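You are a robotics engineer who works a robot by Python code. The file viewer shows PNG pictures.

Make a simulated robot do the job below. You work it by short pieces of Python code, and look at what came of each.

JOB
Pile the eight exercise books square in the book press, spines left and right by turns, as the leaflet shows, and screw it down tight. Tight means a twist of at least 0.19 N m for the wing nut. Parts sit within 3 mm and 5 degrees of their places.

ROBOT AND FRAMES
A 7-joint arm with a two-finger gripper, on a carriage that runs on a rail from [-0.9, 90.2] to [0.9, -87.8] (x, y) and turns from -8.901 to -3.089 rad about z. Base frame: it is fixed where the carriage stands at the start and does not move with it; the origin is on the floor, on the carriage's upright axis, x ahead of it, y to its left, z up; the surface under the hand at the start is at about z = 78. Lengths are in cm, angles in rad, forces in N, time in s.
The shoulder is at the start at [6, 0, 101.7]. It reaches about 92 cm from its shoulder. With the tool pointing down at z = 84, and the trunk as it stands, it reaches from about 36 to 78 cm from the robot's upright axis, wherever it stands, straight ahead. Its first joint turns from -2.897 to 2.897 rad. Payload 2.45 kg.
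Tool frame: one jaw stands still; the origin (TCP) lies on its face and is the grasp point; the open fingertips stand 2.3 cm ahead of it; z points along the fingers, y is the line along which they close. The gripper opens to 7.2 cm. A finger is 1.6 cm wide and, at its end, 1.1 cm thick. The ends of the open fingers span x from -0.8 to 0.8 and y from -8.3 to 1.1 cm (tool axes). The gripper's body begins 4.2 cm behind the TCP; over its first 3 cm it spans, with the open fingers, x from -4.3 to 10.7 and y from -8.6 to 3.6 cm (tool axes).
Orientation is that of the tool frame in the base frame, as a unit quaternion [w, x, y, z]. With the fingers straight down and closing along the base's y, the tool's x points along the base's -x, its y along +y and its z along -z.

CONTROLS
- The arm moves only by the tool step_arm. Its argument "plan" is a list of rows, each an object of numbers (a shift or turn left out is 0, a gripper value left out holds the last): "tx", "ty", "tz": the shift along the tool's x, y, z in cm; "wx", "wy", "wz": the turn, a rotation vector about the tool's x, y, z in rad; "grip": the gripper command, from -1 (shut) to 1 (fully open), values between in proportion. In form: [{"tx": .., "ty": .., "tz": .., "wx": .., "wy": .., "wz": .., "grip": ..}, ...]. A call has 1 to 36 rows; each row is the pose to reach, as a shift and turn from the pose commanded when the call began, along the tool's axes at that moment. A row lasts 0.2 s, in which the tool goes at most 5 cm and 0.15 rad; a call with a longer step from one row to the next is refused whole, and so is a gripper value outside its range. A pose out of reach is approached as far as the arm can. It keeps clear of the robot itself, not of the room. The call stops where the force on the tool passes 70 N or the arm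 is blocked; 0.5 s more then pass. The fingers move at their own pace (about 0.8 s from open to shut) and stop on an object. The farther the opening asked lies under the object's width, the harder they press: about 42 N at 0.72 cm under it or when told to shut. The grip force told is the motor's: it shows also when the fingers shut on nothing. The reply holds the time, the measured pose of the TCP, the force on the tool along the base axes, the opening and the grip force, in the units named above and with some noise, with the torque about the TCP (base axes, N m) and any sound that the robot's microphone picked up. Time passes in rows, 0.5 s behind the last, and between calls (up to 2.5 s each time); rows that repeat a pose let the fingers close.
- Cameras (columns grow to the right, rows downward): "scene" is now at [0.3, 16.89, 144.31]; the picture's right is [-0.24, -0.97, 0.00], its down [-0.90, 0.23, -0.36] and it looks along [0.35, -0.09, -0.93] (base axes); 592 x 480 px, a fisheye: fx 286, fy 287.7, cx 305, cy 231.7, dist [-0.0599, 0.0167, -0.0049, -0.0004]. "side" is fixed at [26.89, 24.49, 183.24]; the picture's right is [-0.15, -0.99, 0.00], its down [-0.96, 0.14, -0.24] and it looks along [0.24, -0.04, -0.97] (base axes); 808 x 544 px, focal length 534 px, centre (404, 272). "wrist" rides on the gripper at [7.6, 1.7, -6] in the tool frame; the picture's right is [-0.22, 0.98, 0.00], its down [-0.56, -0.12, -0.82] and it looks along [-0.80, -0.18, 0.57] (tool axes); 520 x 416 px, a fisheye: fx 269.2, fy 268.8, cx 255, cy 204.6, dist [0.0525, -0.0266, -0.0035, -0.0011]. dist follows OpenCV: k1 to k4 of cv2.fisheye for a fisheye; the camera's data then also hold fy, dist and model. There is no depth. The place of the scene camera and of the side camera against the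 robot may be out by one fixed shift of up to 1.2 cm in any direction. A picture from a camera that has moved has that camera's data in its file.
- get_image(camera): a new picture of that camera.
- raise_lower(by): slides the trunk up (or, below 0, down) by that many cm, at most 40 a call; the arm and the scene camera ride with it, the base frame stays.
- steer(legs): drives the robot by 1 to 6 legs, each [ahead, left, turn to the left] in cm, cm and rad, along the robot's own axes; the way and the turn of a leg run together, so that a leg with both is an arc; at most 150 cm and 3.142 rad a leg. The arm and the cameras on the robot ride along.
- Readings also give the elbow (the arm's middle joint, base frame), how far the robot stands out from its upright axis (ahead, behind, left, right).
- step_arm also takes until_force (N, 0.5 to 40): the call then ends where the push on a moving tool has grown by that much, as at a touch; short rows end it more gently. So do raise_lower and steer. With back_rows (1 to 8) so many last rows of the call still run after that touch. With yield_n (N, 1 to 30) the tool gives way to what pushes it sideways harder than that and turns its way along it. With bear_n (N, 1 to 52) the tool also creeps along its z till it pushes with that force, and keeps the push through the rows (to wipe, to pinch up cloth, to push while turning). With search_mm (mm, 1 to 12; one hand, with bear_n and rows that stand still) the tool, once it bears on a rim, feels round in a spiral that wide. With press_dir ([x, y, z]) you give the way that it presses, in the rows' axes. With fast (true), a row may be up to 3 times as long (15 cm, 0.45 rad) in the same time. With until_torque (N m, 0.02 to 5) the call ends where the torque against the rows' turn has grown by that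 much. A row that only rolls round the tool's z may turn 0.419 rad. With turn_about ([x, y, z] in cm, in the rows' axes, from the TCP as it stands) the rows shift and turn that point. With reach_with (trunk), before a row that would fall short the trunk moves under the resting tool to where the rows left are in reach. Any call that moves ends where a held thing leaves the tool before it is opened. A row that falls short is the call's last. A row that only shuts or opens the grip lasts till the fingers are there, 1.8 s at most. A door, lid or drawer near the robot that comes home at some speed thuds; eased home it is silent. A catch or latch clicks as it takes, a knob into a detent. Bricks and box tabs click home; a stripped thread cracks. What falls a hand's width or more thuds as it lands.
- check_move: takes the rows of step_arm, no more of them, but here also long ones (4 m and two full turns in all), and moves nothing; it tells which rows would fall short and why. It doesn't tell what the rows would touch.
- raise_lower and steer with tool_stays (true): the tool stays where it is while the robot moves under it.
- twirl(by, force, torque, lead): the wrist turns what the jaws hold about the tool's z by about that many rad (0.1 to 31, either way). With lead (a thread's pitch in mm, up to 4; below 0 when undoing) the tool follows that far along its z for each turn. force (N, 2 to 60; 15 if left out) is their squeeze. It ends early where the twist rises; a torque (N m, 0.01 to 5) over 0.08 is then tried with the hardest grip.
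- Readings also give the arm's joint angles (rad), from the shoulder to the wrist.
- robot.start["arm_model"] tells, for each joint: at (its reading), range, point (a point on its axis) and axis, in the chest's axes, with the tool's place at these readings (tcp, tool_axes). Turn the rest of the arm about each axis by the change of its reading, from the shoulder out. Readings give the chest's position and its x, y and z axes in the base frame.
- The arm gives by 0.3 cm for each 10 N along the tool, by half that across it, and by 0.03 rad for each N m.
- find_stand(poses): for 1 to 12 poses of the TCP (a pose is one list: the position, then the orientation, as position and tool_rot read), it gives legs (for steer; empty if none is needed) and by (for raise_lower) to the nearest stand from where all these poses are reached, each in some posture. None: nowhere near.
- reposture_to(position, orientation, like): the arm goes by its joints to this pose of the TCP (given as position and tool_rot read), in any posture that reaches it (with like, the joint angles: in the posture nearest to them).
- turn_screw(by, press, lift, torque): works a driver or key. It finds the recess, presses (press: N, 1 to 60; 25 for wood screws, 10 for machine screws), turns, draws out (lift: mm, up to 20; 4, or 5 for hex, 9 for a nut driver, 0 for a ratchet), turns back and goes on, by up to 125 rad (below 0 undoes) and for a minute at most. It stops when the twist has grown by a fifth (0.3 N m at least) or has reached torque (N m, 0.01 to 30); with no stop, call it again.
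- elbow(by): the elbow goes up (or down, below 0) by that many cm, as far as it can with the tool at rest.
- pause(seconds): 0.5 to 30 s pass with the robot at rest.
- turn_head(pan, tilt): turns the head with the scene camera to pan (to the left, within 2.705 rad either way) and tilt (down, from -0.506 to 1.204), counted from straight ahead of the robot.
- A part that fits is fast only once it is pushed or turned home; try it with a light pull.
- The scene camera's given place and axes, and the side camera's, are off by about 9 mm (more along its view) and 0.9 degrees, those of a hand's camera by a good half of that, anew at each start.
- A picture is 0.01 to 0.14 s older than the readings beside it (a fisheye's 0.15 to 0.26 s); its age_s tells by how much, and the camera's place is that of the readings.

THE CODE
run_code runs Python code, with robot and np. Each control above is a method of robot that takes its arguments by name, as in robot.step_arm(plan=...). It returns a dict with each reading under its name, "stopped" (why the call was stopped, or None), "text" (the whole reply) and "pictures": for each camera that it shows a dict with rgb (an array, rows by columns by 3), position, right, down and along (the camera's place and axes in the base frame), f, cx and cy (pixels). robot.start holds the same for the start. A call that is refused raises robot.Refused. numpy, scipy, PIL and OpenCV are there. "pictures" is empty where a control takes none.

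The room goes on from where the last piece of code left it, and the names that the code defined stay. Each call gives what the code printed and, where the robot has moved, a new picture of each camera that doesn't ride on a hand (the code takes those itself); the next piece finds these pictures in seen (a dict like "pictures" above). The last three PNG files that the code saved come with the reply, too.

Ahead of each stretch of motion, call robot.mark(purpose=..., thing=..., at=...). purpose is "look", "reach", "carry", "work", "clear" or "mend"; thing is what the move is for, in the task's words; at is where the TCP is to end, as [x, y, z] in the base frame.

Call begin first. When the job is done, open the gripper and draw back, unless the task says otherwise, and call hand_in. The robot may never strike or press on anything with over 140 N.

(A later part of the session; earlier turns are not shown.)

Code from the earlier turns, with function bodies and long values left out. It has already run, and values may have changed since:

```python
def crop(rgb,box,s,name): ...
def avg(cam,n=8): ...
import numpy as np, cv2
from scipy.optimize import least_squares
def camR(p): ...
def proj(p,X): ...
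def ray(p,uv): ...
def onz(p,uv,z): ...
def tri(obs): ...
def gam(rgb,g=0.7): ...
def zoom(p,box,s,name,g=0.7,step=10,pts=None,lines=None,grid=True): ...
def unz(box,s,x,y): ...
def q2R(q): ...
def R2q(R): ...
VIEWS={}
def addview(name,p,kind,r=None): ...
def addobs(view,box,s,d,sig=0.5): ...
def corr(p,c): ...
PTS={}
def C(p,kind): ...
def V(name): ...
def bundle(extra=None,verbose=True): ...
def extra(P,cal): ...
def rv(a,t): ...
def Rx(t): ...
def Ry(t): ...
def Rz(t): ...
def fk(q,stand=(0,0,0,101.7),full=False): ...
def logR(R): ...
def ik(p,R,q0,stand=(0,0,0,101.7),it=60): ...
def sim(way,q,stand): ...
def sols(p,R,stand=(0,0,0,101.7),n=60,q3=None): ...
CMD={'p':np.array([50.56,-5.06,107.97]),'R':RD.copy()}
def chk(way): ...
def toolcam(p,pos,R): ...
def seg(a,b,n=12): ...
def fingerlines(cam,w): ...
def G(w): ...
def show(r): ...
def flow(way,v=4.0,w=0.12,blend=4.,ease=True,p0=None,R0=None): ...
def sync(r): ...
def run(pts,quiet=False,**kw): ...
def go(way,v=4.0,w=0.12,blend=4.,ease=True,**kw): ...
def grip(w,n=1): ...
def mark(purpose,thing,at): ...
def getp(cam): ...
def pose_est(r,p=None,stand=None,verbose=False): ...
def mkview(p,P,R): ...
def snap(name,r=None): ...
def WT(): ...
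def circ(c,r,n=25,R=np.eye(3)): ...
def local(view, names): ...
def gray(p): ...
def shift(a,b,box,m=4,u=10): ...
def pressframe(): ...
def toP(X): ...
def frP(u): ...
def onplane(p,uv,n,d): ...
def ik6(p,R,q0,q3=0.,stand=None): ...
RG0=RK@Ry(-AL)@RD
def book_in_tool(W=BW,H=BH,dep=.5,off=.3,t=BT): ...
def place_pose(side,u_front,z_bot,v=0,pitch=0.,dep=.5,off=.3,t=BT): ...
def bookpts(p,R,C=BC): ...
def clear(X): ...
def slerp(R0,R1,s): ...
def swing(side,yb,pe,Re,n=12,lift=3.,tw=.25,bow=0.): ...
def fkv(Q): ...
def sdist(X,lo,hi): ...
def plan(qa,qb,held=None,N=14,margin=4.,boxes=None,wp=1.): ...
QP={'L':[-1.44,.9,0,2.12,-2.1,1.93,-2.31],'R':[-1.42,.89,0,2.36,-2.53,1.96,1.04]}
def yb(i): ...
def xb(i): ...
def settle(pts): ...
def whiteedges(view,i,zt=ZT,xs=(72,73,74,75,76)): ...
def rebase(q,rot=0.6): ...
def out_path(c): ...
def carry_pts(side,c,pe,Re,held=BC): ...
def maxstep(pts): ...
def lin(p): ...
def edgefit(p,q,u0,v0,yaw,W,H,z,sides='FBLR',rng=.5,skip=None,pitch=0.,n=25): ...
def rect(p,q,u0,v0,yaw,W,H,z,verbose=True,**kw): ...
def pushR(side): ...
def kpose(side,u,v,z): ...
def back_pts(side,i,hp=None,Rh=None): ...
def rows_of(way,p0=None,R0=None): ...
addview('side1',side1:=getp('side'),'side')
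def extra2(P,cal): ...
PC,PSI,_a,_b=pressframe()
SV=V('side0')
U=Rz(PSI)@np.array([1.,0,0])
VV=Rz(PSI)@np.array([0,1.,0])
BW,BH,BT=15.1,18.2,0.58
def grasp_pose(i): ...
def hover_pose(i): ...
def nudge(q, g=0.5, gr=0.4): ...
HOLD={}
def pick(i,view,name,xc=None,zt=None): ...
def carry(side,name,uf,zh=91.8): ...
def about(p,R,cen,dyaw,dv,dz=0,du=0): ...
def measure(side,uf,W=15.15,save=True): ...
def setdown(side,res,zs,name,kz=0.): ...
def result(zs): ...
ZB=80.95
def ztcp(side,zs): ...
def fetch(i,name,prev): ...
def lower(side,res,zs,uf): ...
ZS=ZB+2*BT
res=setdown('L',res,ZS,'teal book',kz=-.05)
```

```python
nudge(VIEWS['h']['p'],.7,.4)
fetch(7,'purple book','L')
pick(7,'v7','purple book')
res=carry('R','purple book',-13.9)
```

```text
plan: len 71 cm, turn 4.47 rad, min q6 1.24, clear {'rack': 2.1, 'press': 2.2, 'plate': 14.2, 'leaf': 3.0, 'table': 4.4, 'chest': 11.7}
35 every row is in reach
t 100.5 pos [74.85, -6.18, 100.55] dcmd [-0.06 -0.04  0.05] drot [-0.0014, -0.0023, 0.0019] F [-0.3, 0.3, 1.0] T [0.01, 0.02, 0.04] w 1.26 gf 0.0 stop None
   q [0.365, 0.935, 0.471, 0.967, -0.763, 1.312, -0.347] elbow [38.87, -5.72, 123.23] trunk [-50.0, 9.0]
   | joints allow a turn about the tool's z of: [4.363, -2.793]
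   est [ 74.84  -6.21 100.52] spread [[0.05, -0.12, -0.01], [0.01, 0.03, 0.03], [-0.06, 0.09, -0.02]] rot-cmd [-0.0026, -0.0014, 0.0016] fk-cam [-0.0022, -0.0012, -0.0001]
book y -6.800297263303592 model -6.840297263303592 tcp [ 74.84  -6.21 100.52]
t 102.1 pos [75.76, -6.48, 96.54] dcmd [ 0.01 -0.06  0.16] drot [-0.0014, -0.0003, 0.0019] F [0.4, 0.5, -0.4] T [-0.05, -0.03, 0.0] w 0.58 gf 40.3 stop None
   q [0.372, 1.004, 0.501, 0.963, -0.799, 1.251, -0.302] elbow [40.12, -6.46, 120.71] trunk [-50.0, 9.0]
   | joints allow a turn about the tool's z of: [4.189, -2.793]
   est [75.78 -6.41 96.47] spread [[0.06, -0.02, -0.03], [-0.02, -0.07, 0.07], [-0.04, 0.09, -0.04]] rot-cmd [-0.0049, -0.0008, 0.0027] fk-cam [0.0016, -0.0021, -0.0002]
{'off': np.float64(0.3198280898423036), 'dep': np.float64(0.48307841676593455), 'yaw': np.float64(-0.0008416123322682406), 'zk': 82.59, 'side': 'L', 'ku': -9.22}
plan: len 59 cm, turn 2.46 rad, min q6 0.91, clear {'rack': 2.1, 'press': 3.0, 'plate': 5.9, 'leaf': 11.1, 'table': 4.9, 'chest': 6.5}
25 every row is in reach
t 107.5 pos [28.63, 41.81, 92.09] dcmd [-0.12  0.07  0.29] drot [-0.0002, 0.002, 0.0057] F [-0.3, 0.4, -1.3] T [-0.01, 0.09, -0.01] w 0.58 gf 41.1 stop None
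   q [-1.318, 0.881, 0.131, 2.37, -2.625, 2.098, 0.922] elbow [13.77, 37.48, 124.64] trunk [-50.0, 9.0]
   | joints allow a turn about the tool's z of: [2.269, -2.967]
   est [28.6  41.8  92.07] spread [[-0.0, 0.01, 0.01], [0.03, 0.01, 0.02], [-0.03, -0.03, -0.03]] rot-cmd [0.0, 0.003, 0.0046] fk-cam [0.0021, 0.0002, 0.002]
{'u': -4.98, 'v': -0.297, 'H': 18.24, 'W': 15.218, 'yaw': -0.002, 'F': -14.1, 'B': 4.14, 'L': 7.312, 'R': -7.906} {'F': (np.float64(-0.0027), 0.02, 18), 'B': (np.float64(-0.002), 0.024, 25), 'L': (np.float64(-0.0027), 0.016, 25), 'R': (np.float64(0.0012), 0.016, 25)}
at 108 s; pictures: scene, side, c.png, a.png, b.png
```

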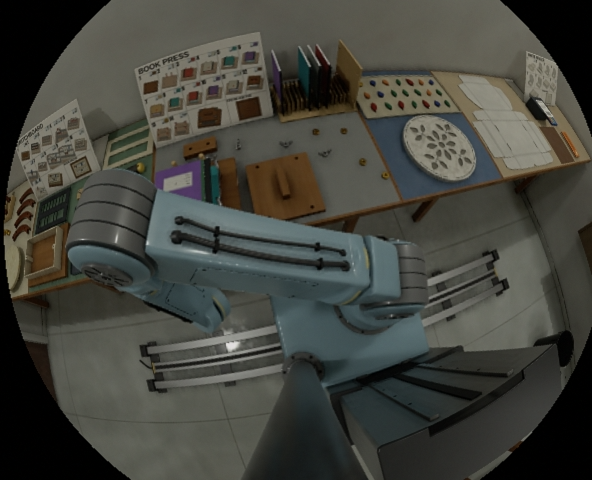

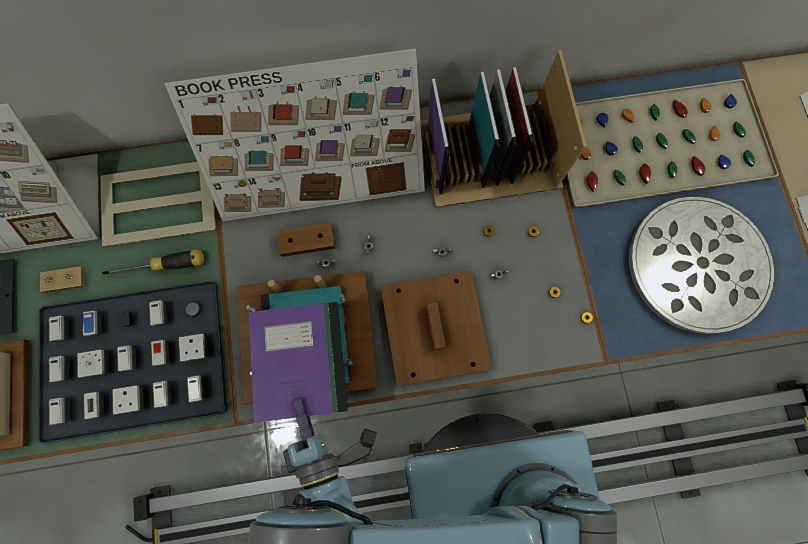

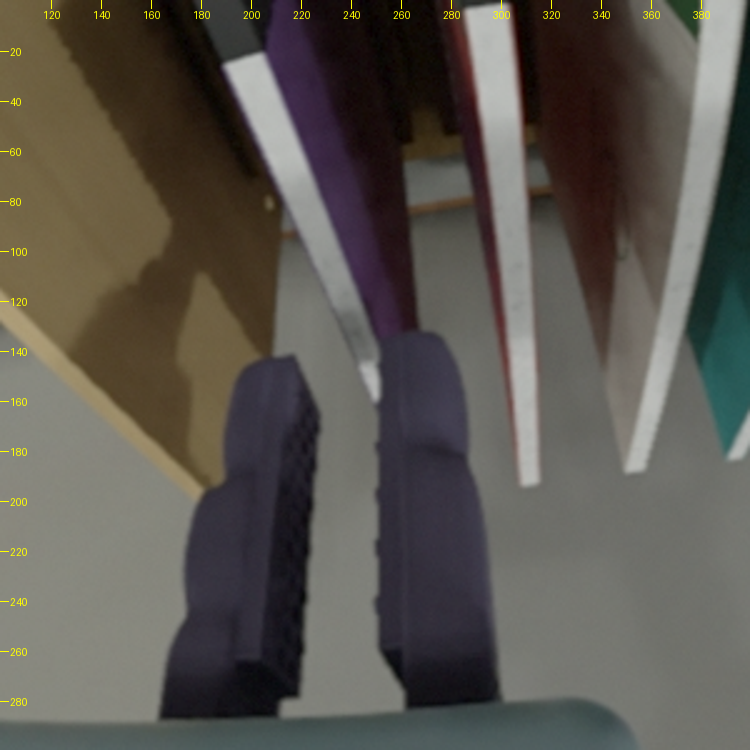

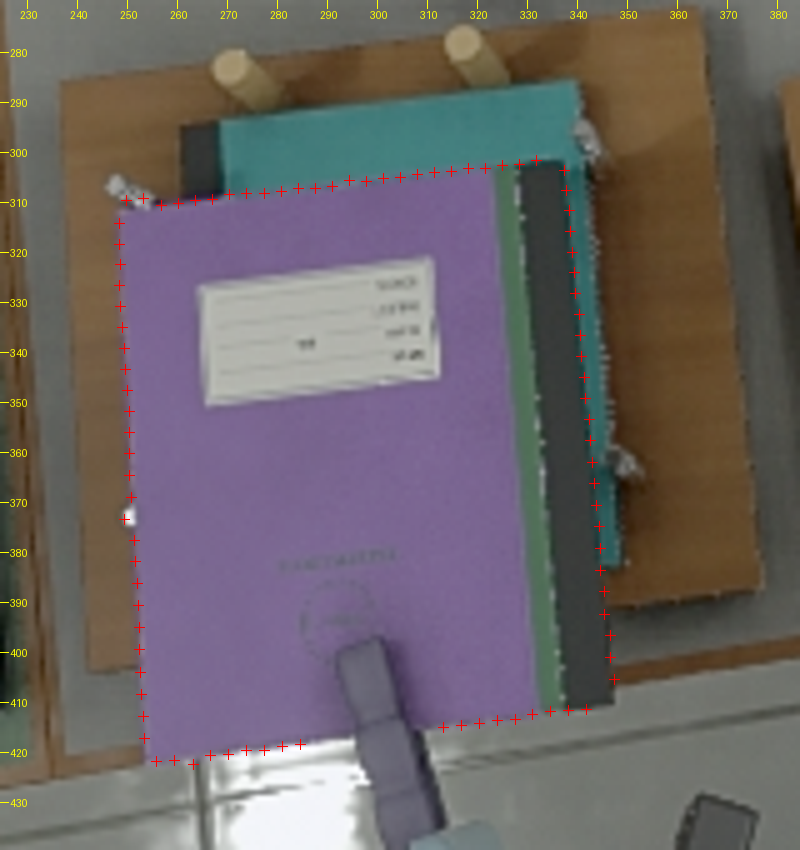

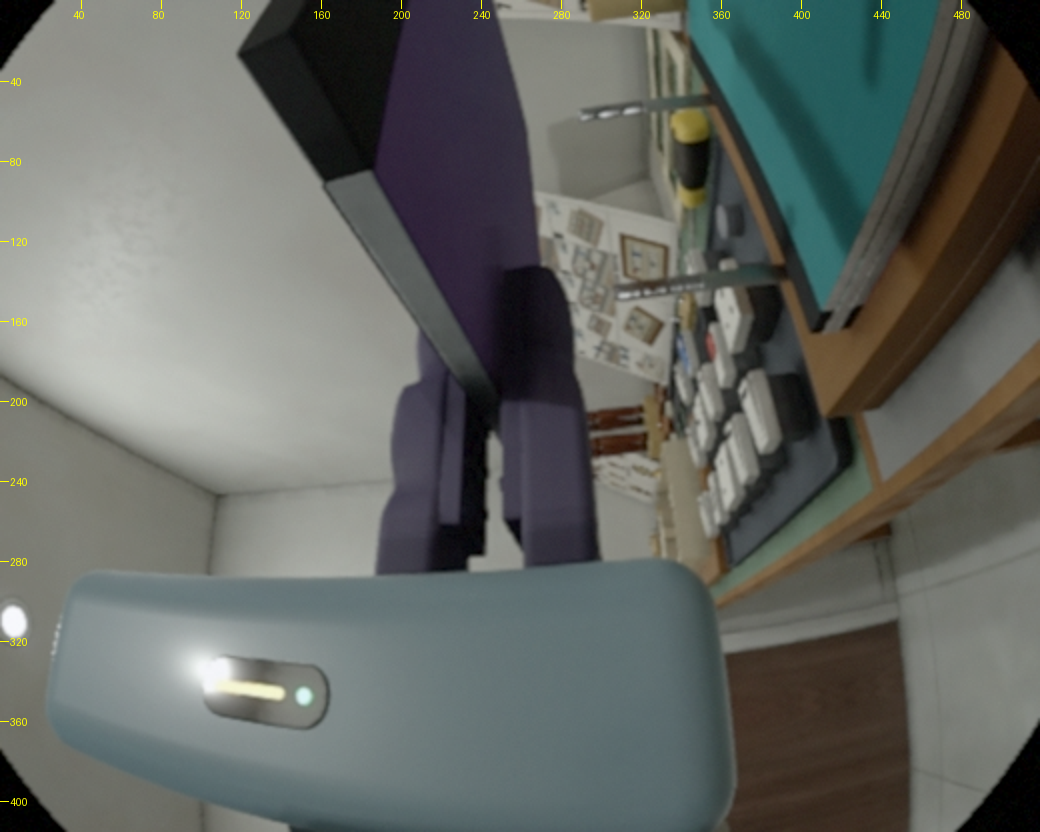

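```python
import inspect
def setdown(side,res,zs,name,kz=-.05,ku=-9.14,back=3.8):
    h=VIEWS['h']['p']; c=CMD['p'].copy(); Rc=CMD['R'].copy(); cen=frP([res['u'],res['v'],c[2]])
    dz=ztcp(side,zs)+.07-h['P'][2]; ez=h['P'][2]-c[2]
    p1,R1=about(c,Rc,cen,-.7*res['yaw'],-(res['v']+.03))
    pf=p1+[0,0,dz]; sg=1 if side=='L' else -1
    r=run([(p1+[0,0,dz*.45],R1),(p1+[0,0,dz*.85],R1),(pf,R1)]); assert not r['stopped']
    ez=.5*(ez+r['position'][2]-pf[2])*.8; CMD['p']=CMD['p']+[0,0,ez]; pf=CMD['p'].copy()
    mark('clear',name,pf-back*U)
    Rp_=pushR(side); zk=zs+BT-.05+kz; uF=res['F']; p2=pf+[0,0,.3*sg]
    pts=[(pf,R1,G(1.3))]+flow([(p2-.4*U,R1,None,1.),(p2-back*U,R1,None,2.5),(kpose(side,uF-.8,0,zk),Rp_,None,2.5)],blend=1.2,p0=pf,R0=R1,w=.14)
    r=run(pts,quiet=True); assert not r['stopped']
    mark('work',name,kpose(side,-9.2,0,zk))
    r=run(flow([(kpose(side,uF+.3,0,zk),Rp_,None,.9),(kpose(side,-9.7,0,zk),Rp_,None,1.3),(kpose(side,ku,0,zk),Rp_,None,.4)],blend=2.5))
    HOLD.update(zk=zk,side=side,ku=ku)
    return result(zs)
ZS=ZB+3*BT
res=lower('R',res,ZS,-13.9)
assert abs(res['v'])<.35 and abs(res['yaw'])<.02 and abs(res['W']-15.2)<.25
res=setdown('R',res,ZS,'purple book')
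```

```text
t 109.1 pos [29.07, 42.25, 83.47] dcmd [0.19 0.23 0.18] drot [-0.0013, 0.0029, 0.0012] F [0.5, 0.1, -0.5] T [0.02, 0.09, -0.02] w 0.58 gf 41.0 stop None
   q [-1.398, 1.122, 0.023, 2.253, -2.587, 2.046, 1.098] elbow [12.65, 42.53, 115.57] trunk [-50.0, 9.0]
   | joints allow a turn about the tool's z of: [2.094, -2.618]
   est [29.08 42.18 83.42] spread [[-0.05, -0.03, -0.04], [-0.01, 0.07, 0.05], [0.06, -0.04, -0.01]] rot-cmd [-0.0009, 0.0035, 0.0037] fk-cam [0.0007, 0.0001, 0.0016]
{'u': -4.672, 'v': 0.041, 'H': 18.335, 'W': 15.264, 'yaw': 0.002, 'F': -13.84, 'B': 4.496, 'L': 7.673, 'R': -7.591} {'F': (np.float64(0.0261), 0.016, 18), 'B': (np.float64(0.0014), 0.021, 25), 'L': (np.float64(0.0003), 0.024, 25), 'R': (np.float64(0.0022), 0.121, 25)}
t 110.0 pos [29.12, 42.1, 82.7] dcmd [0.24 0.14 0.07] drot [0.0003, -0.004, 0.0035] F [0.1, 0.4, 3.3] T [-0.07, -0.12, 0.02] w 0.58 gf 40.8 stop None
   q [-1.401, 1.145, 0.017, 2.241, -2.588, 2.054, 1.105] elbow [12.53, 42.85, 115.06] trunk [-50.0, 9.0]
   | joints allow a turn about the tool's z of: [2.094, -2.618]
t 114.5 pos [30.99, 41.98, 84.45] dcmd [ 0.04 -0.02 -0.01] drot [0.0029, 0.0008, 0.0036] F [-2.9, -0.3, 1.5] T [-0.01, -0.01, -0.03] w 1.31 gf 0.0 stop None
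   q [-1.108, 0.955, 0.302, 2.218, -2.361, 1.759, 0.976] elbow [20.71, 36.79, 122.4] trunk [-50.0, 9.0]
   | joints allow a turn about the tool's z of: [2.443, -4.363]
   est [31.09 42.05 84.49] spread [[0.05, 0.02, -0.03], [-0.1, -0.07, -0.04], [0.05, 0.05, 0.07]] rot-cmd [0.0021, -0.001, 0.0012] fk-cam [0.0003, 0.0013, 0.001]
{'u': 0.07, 'v': -0.045, 'H': 18.297, 'W': 15.34, 'yaw': -0.002, 'F': -9.079, 'B': 9.219, 'L': 7.625, 'R': -7.715} {'F': (np.float64(-0.0036), 0.051, 20), 'B': (np.float64(0.0022), 0.015, 19), 'L': (np.float64(-0.001), 0.015, 19), 'R': (np.float64(-0.0062), 0.164, 19)}
at 114 s; pictures: scene, side, a.png, b.png
```

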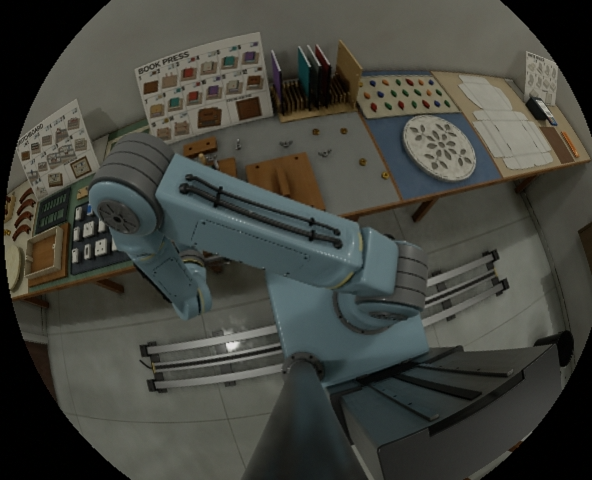

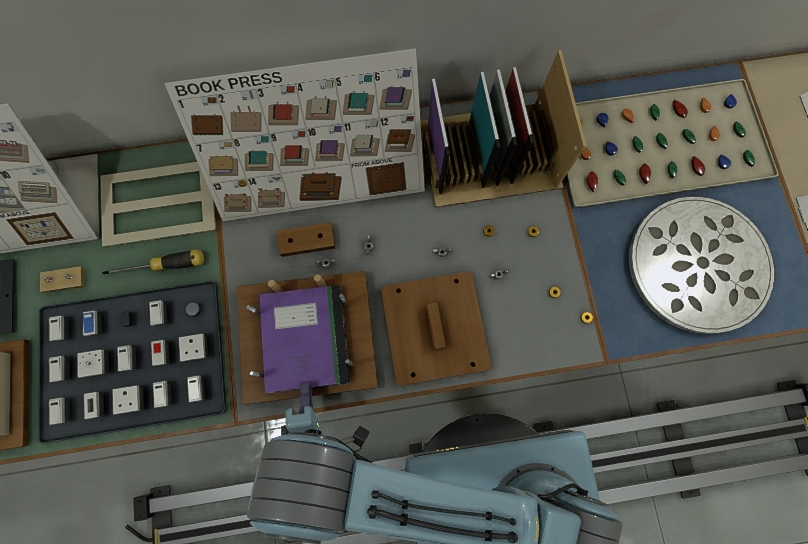

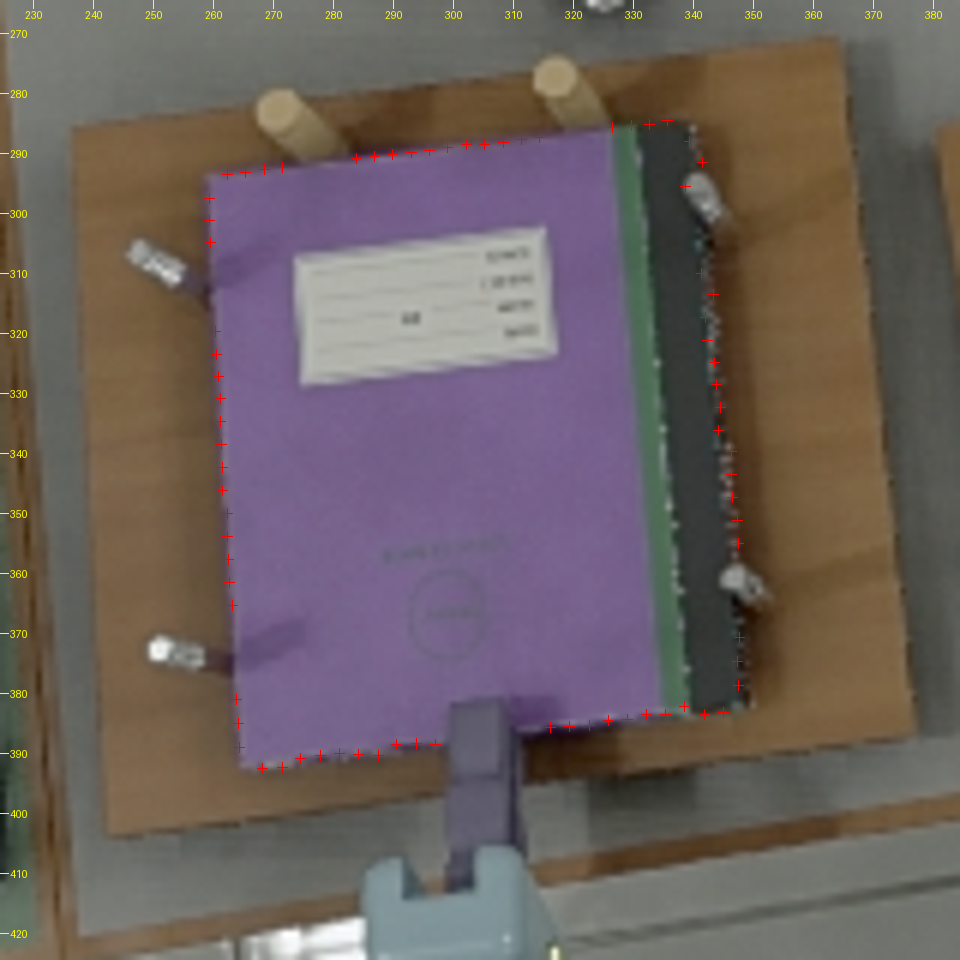

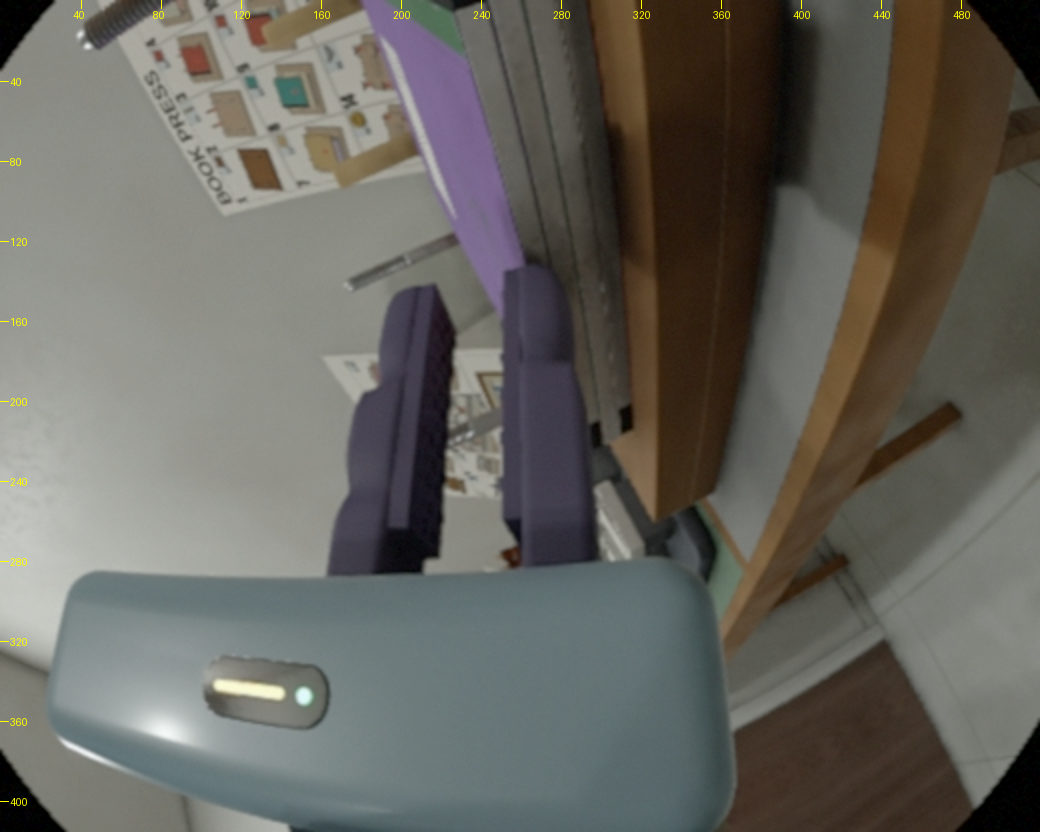

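```python
def edges_y(view,y0,zt,xs):
    q=V(view); mn=VIEWS[view]['p']['rgb'][:,:,0].astype(np.float32); out=[]
    for x in xs:
        ys=y0+np.linspace(-.8,.8,161); uv=proj(q,np.c_[np.full(161,x),ys,np.full(161,zt)]).astype(np.float32)
        v=cv2.remap(mn,uv[None,:,0],uv[None,:,1],cv2.INTER_CUBIC)[0]; d=np.gradient(cv2.GaussianBlur(v[None],(0,0),2)[0])
        out.append((x,ys[d.argmax()],ys[d.argmin()]))
    return np.array(out)
print(edges_y('v8',-12.9,96.9,(71,72,73,74,75)),edges_y('g8',-12.9,96.9,(69,70,71,72,73)))
print(PTS['mn'],PTS['mf'])
nudge(VIEWS['h']['p'],.6,.4)
gpb=np.array([76.1-.5,-12.87+.38,96.95+.1]); hpb=gpb-3.7*RG0[:,2]+[0,.33,0]
pts=settle(back_pts('R',8,hp=hpb)); ck=robot.check_move(plan=rows_of(pts[:36]))['text']; print(len(pts),ck); assert 'every row' in ck
mark('reach','middle board',gpb)
r=run(pts)
v=snap('v9'); zoom(v,(100,0,400,300),3,'c.png',step=20)
print(edges_y('v9',-12.9,96.9,(71,72,73,74)))
sd=getp('side'); res,ep=rect(sd,SV,0,0,0,15.15,BH,ZB+4*BT); zoom(sd,(225,265,385,425),6,'a.png',pts=proj(SV,[PTS['PRt']]))
```

```text
[[ 71.   -13.35 -12.75]
 [ 72.   -13.33 -12.74]
 [ 73.   -13.32 -12.73]
 [ 74.   -13.31 -12.72]
 [ 75.   -13.31 -12.71]] [[ 69.   -13.15 -13.26]
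 [ 70.   -12.42 -12.56]
 [ 71.   -13.14 -12.55]
 [ 72.   -13.13 -12.54]
 [ 73.   -12.84 -12.54]]
[ 66.37 -12.91  96.88] [ 85.94 -12.81  96.81]
plan: len 75 cm, turn 2.24 rad, min q6 1.30, clear {'rack': 2.3, 'press': 2.1, 'plate': 8.9, 'leaf': 5.2, 'table': 5.2, 'chest': 5.7}
21 every row is in reach
t 119.0 pos [74.99, -12.32, 100.65] dcmd [ 0.13 -0.15 -0.03] drot [0.001, 0.0017, -0.0018] F [0.2, 0.1, 0.1] T [0.04, 0.01, -0.01] w 1.31 gf 0.0 stop None
   q [0.445, 0.995, 0.518, 0.845, -0.824, 1.408, -0.475] elbow [39.08, -8.65, 120.85] trunk [-50.0, 9.0]
   | joints allow a turn about the tool's z of: [4.189, -2.618]
   est [ 74.95 -12.3  100.64] spread [[0.07, -0.04, 0.03], [0.04, -0.02, 0.01], [-0.11, 0.06, -0.04]] rot-cmd [-0.0022, 0.0031, -0.0014] fk-cam [0.0022, 0.0006, 0.0002]
[[ 71.   -13.21 -12.63]
 [ 72.   -13.19 -12.63]
 [ 73.   -13.21 -12.61]
 [ 74.   -13.21 -12.61]]
{'u': 0.039, 'v': -0.042, 'H': 18.342, 'W': 15.35, 'yaw': -0.0, 'F': -9.133, 'B': 9.21, 'L': 7.633, 'R': -7.717} {'F': (np.float64(0.0092), 0.069, 25), 'B': (np.float64(-0.0002), 0.019, 25), 'L': (np.float64(-0.0006), 0.021, 25), 'R': (np.float64(-0.0068), 0.142, 25)}
at 119 s; pictures: scene, side, c.png, a.png
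```

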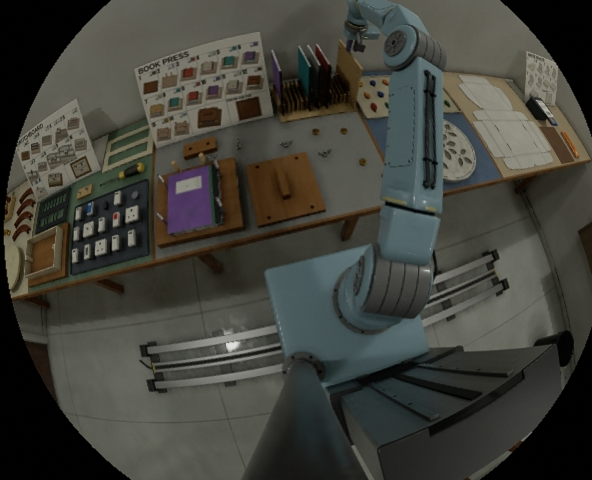

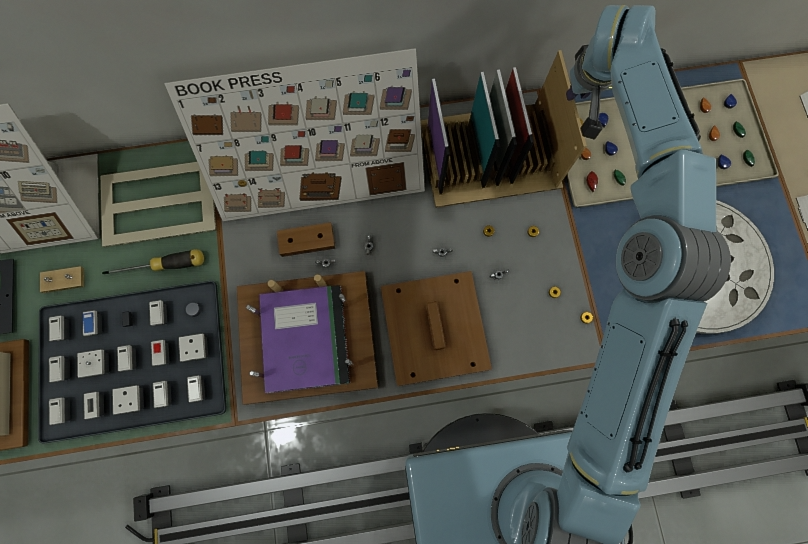

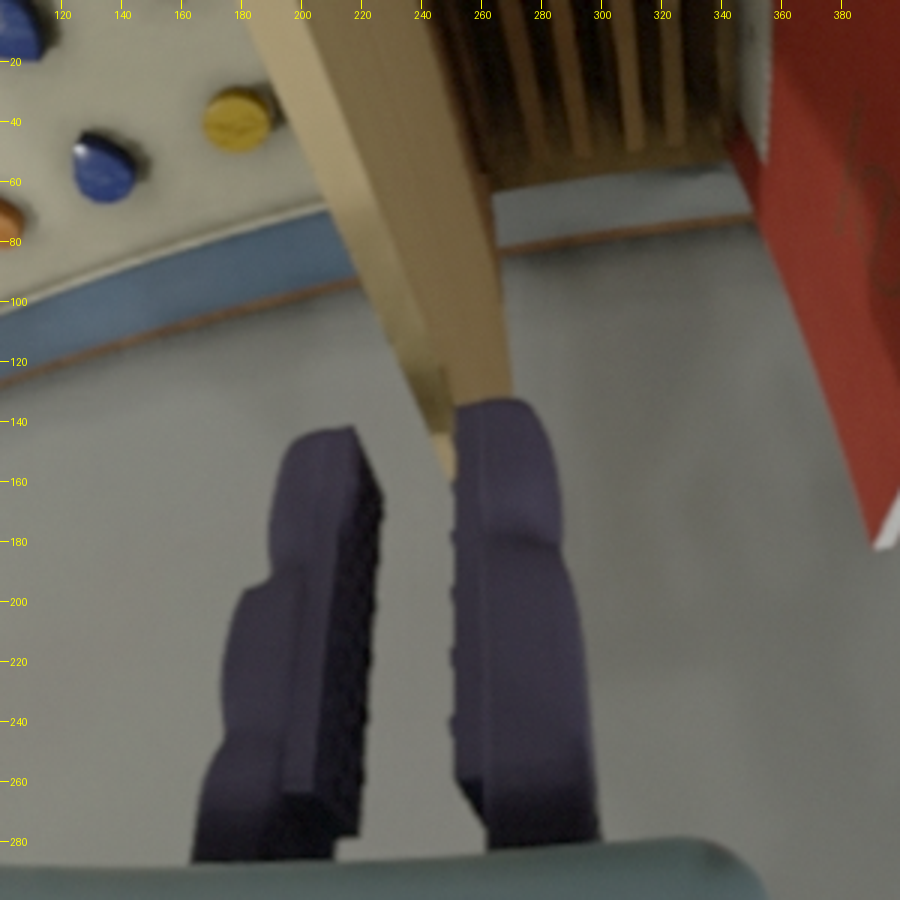

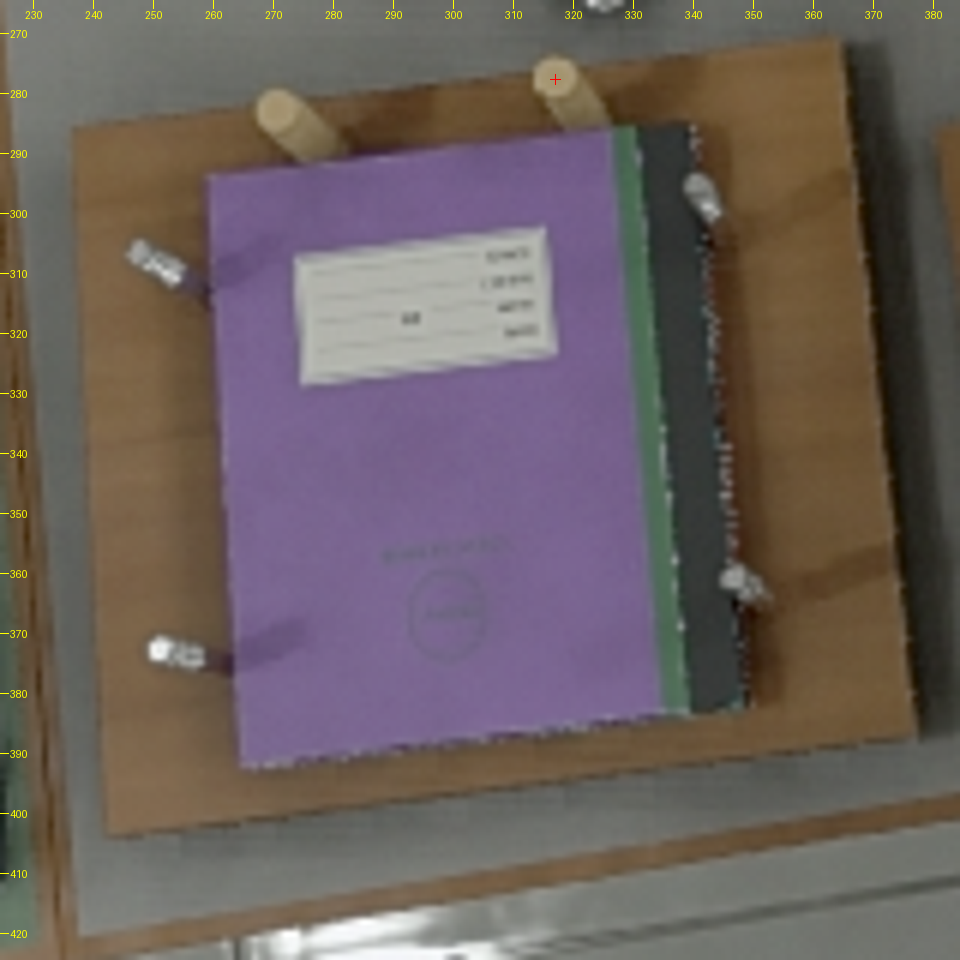

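```python
print('pegs',shift(side1,sd,(311,273,324,283)),shift(side1,sd,(265,278,277,288)),'rods',shift(side1,sd,(244,303,254,311)),shift(side1,sd,(247,369,256,377)),'base',shift(side1,sd,(236,394,256,409)),shift(side1,sd,(352,266,368,280)))
nudge(v)
gp=np.array([75.65,-12.91+.38,97.05])
r=run(flow([(gp-1.0*RG0[:,2]+[0,.25,0],RG0,None,3),(gp,RG0,None,1.5)],blend=2)+[(gp,RG0,-1.)])
assert .4<r['gripper_width']<.8 and not r['stopped']
g=snap('g9'); HOLD.update(off=76.1-g['P'][0],dep=96.95-g['P'][2]); print(HOLD)
MW,MH=19.6,18.25
MC,_=book_in_tool(MW,MH,HOLD['dep'],HOLD['off'])
pe,Re=place_pose('R',-MH/2,90.8,dep=HOLD['dep'],off=HOLD['off'],t=BT)
c=CMD['p'].copy(); o=out_path(c); o[-1]=(o[-1][0]+[-2.5,0,.7],)+o[-1][1:]
qa,e=ik6(o[-1][0],RG0,[.3,.4,0,1.8,-.2,.7,-.5]); qb,e2=ik6(pe,Re,QP['R']); print(qb,e,e2)
W_,Q=plan(qa,qb,MC)
pts=settle(flow(o+W_+[(pe,Re,None,2.)],v=4.5,w=.13,blend=3)); ck=robot.check_move(plan=rows_of(pts))['text']; print(len(pts),ck); assert 'every row' in ck
mark('carry','middle board',[pe[0],pe[1],84.7])
r=run(pts)
h=snap('h'); sd=getp('side'); ztop=h['P'][2]+.6
res,ep=rect(sd,SV,0,0,0,MW,MH,ztop,skip=lambda s,t:s=='F' and abs(t)<1.8)
RT={k:PTS['rt'+k] for k in('BL','BR','FL','FR')}
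zoom(sd,(220,270,380,420),7,'a.png',pts=ep,lines=[proj(SV,circ([X[0],X[1],ztop],.5)) for X in RT.values()]); zoom(h,(120,0,520,300),3,'b.png',step=20)
```

```text
pegs (0.918, array([ 0.2, -0.8])) (0.94, array([0.2, 0. ])) rods (0.988, array([0., 0.])) (0.997, array([0., 0.])) base (0.898, array([0. , 0.1])) (0.682, array([ 0. , -2.2]))
t 120.6 pos [75.85, -12.54, 97.14] dcmd [ 0.2  -0.01  0.09] drot [-0.0012, -0.0003, -0.0001] F [0.9, -0.1, 1.0] T [0.06, 0.0, -0.01] w 0.6 gf 41.3 stop None
   q [0.438, 1.049, 0.511, 0.843, -0.815, 1.339, -0.447] elbow [40.3, -8.92, 119.4] trunk [-50.0, 9.0]
   | joints allow a turn about the tool's z of: [4.189, -2.618]
   est [ 75.86 -12.47  97.09] spread [[0.07, 0.05, -0.03], [-0.01, -0.07, 0.05], [-0.06, 0.02, -0.02]] rot-cmd [-0.002, -0.0026, -0.0] fk-cam [0.0011, 0.002, 0.0009]
{'off': np.float64(0.23845215864999147), 'dep': np.float64(-0.13553912067050078), 'yaw': np.float64(-0.0008416123322682406), 'zk': 83.17, 'side': 'R', 'ku': -9.14}
[-1.31  0.91  0.    2.33 -2.65  1.97  1.02] 2.6261953679354993e-07 1.3317385524218214e-09
plan: len 61 cm, turn 2.48 rad, min q6 0.93, clear {'rack': 2.3, 'press': 0.7, 'plate': 6.5, 'leaf': 8.8, 'table': 4.0, 'chest': 9.6}
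28 every row is in reach
t 126.5 pos [32.99, 41.63, 90.63] dcmd [ 0.08 -0.08 -0.17] drot [0.0049, 0.0014, -0.0014] F [-0.5, 0.1, -1.1] T [0.02, 0.13, 0.02] w 0.6 gf 40.7 stop None
   q [-1.288, 0.918, 0.024, 2.332, -2.67, 2.0, 1.002] elbow [15.48, 38.17, 123.16] trunk [-50.0, 9.0]
   | joints allow a turn about the tool's z of: [2.094, -2.967]
   est [32.96 41.68 90.62] spread [[-0.08, -0.02, 0.04], [0.03, -0.05, 0.01], [0.05, 0.08, -0.05]] rot-cmd [0.0043, 0.002, -0.0006] fk-cam [-0.0023, -0.0002, 0.0015]
{'u': -0.047, 'v': -0.381, 'H': 18.266, 'W': 19.613, 'yaw': -0.004, 'F': -9.18, 'B': 9.086, 'L': 9.426, 'R': -10.187} {'F': (np.float64(-0.0048), 0.02, 20), 'B': (np.float64(-0.0033), 0.012, 25), 'L': (np.float64(-0.004), 0.019, 25), 'R': (np.float64(-0.0026), 0.009, 25)}
at 126 s; pictures: scene, side, a.png, b.png
```

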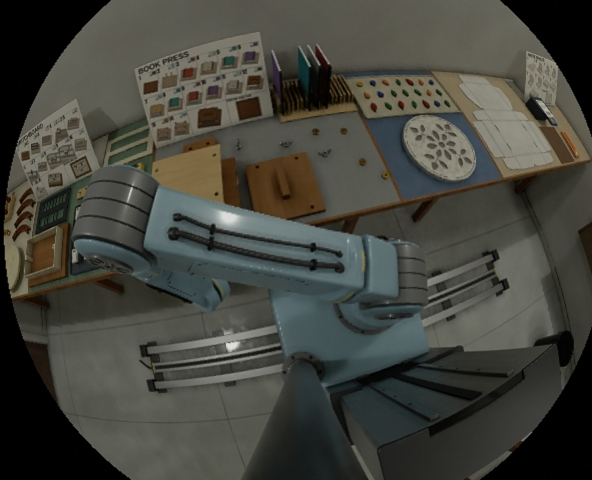

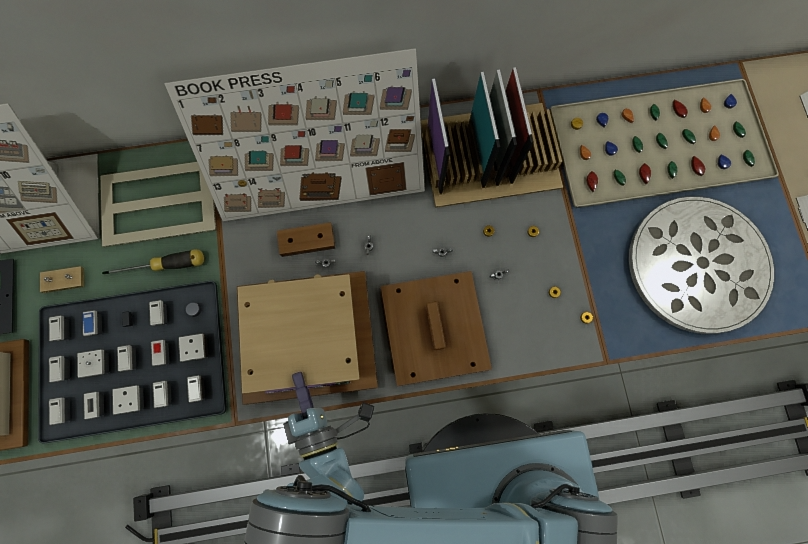

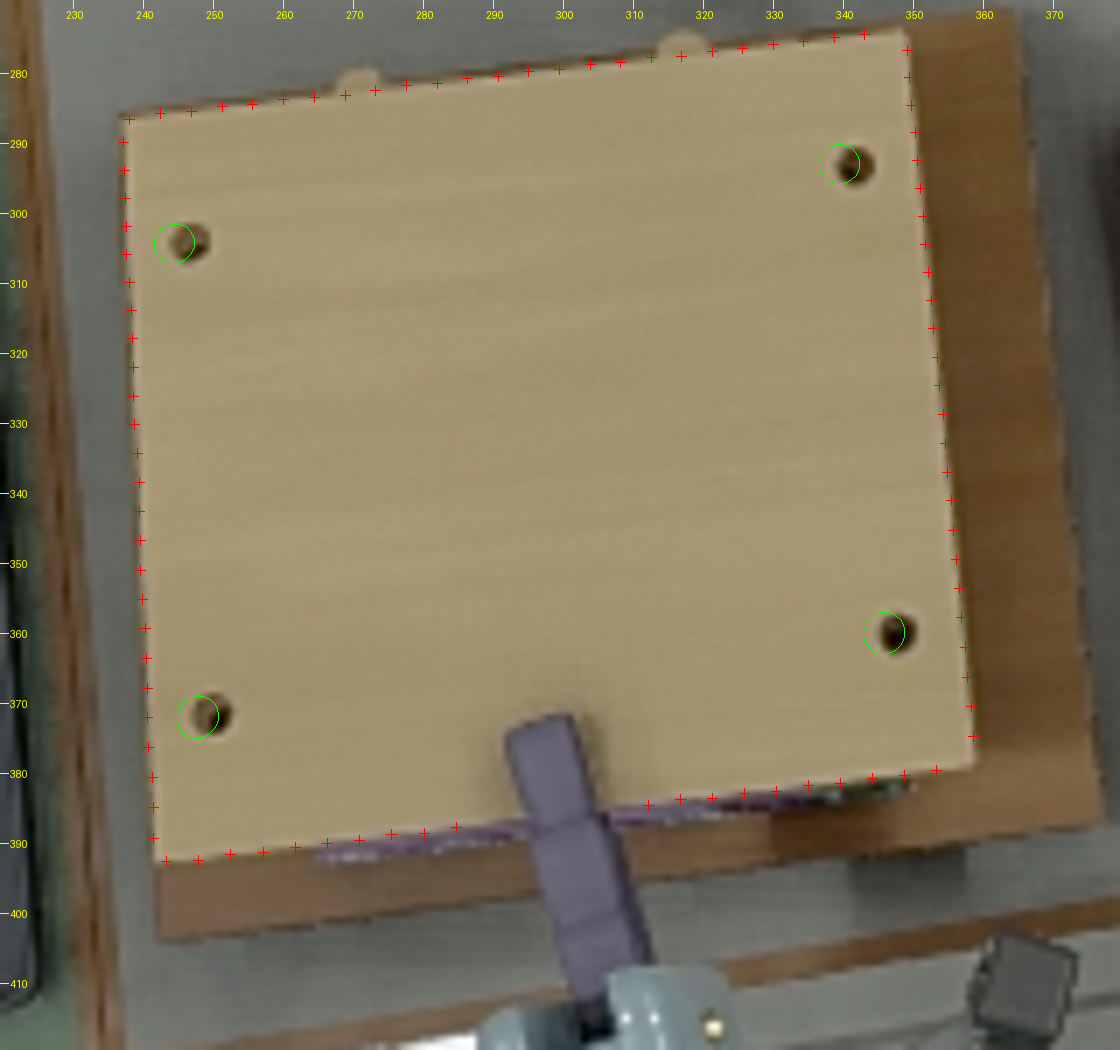

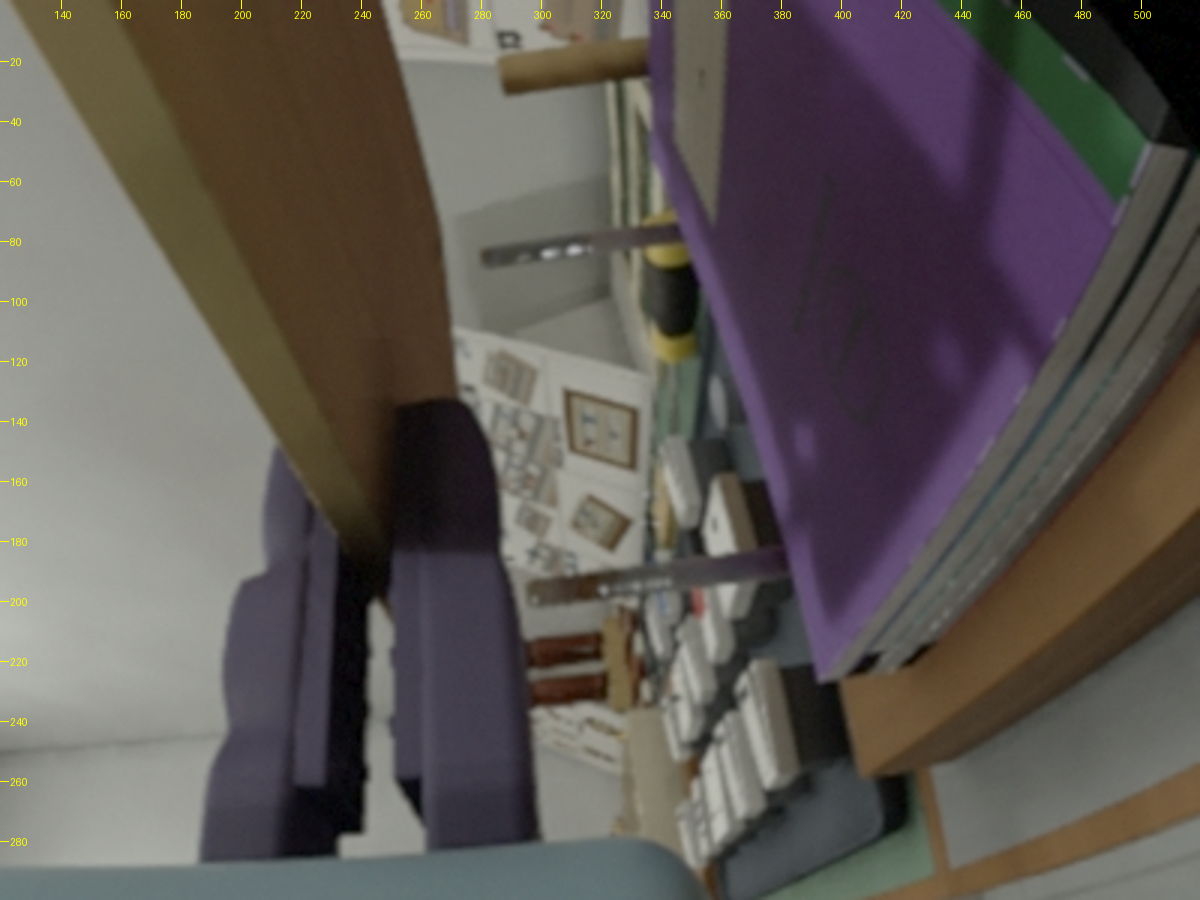

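```python
def holes(p,q,z,cent,rad=.5):
    g=gray(p); out=[]
    for X in cent:
        c=np.array([X[0],X[1],z])
        for it in range(3):
            P_=[]
            for a in np.linspace(0,2*np.pi,24,endpoint=False):
                rs=np.linspace(.2,.85,66); d=np.array([np.cos(a),np.sin(a),0]); uv=proj(q,c+rs[:,None]*d).astype(np.float32)
                v=cv2.remap(g,uv[None,:,0],uv[None,:,1],cv2.INTER_CUBIC)[0]; gr=np.gradient(cv2.GaussianBlur(v[None],(0,0),2)[0]); P_.append(c+rs[gr.argmax()]*d)
            P_=np.array(P_); f=least_squares(lambda x:np.hypot(P_[:,0]-x[0],P_[:,1]-x[1])-x[2],[c[0],c[1],rad],loss='cauchy',f_scale=.04); c[:2]=f.x[:2]
        out.append(np.r_[c[:2],f.x[2]])
    return np.array(out)
def board_meas(zt_off,W=MW,H=MH,skipF=1.8):
    h=snap('h'); sd=getp('side'); ztop=h['P'][2]+zt_off
    res,ep=rect(sd,SV,0,0,0,W,H,ztop,skip=lambda s,t:s=='F' and abs(t)<skipF)
    o=holes(sd,SV,ztop,[X+res['u']*U+res['v']*VV for X in RT.values()])
    print('holes - rods',{k:(np.round((np.r_[a[:2],0]-[X[0],X[1],0])@Rz(PSI),2)[:2].tolist(),round(a[2],2)) for (k,X),a in zip(RT.items(),o)})
    zoom(sd,(220,270,380,420),7,'a.png',lines=[proj(SV,circ([X[0],X[1],ztop],.5)) for X in RT.values()]); zoom(h,(120,0,520,300),3,'b.png',step=20)
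    return res
res=board_meas(.6)
c=CMD['p'].copy(); Rc=CMD['R'].copy(); cen=frP([res['u'],res['v'],c[2]])
p1,R1=about(c,Rc,cen,-res['yaw'],-(res['v']+.03),89.7-h['P'][2],-res['u'])
R1=Rx(-.003)@R1
r=run(settle(flow([(p1,R1,None,.5)],blend=2)))
res=board_meas(.6)
```

```text
est [32.96 41.68 90.62] spread [[-0.08, -0.02, 0.04], [0.03, -0.05, 0.01], [0.05, 0.08, -0.05]] rot-cmd [0.0043, 0.002, -0.0006] fk-cam [-0.0023, -0.0002, 0.0015]
{'u': -0.047, 'v': -0.381, 'H': 18.267, 'W': 19.613, 'yaw': -0.004, 'F': -9.18, 'B': 9.086, 'L': 9.426, 'R': -10.187} {'F': (np.float64(-0.0048), 0.019, 20), 'B': (np.float64(-0.0033), 0.013, 25), 'L': (np.float64(-0.0041), 0.019, 25), 'R': (np.float64(-0.0026), 0.009, 25)}
holes - rods {'BL': ([-0.02, -0.4], np.float64(0.48)), 'BR': ([-0.11, -0.39], np.float64(0.48)), 'FL': ([0.03, -0.34], np.float64(0.49)), 'FR': ([-0.06, -0.32], np.float64(0.46))}
t 127.7 pos [33.13, 42.05, 89.7] dcmd [ 0.17  0.03 -0.18] drot [-0.005, -0.0007, 0.004] F [0.6, -0.2, -0.7] T [-0.01, 0.13, 0.0] w 0.6 gf 41.5 stop None
   q [-1.33, 0.944, -0.031, 2.313, -2.644, 1.95, 1.044] elbow [14.26, 38.82, 122.28] trunk [-50.0, 9.0]
   | joints allow a turn about the tool's z of: [2.094, -2.793]
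   est [33.11 42.08 89.75] spread [[0.01, -0.05, 0.05], [0.02, -0.03, -0.05], [-0.03, 0.07, -0.0]] rot-cmd [-0.0035, -0.0025, 0.0034] fk-cam [0.0009, 0.0002, -0.0011]
{'u': 0.137, 'v': 0.076, 'H': 18.287, 'W': 19.605, 'yaw': 0.005, 'F': -9.006, 'B': 9.281, 'L': 9.879, 'R': -9.727} {'F': (np.float64(0.0027), 0.014, 20), 'B': (np.float64(0.0046), 0.015, 25), 'L': (np.float64(0.0045), 0.024, 25), 'R': (np.float64(0.0046), 0.012, 25)}
holes - rods {'BL': ([0.08, 0.08], np.float64(0.48)), 'BR': ([0.17, 0.14], np.float64(0.44)), 'FL': ([0.14, 0.07], np.float64(0.48)), 'FR': ([0.17, 0.08], np.float64(0.48))}
at 128 s; pictures: scene, side, a.png, b.png
```

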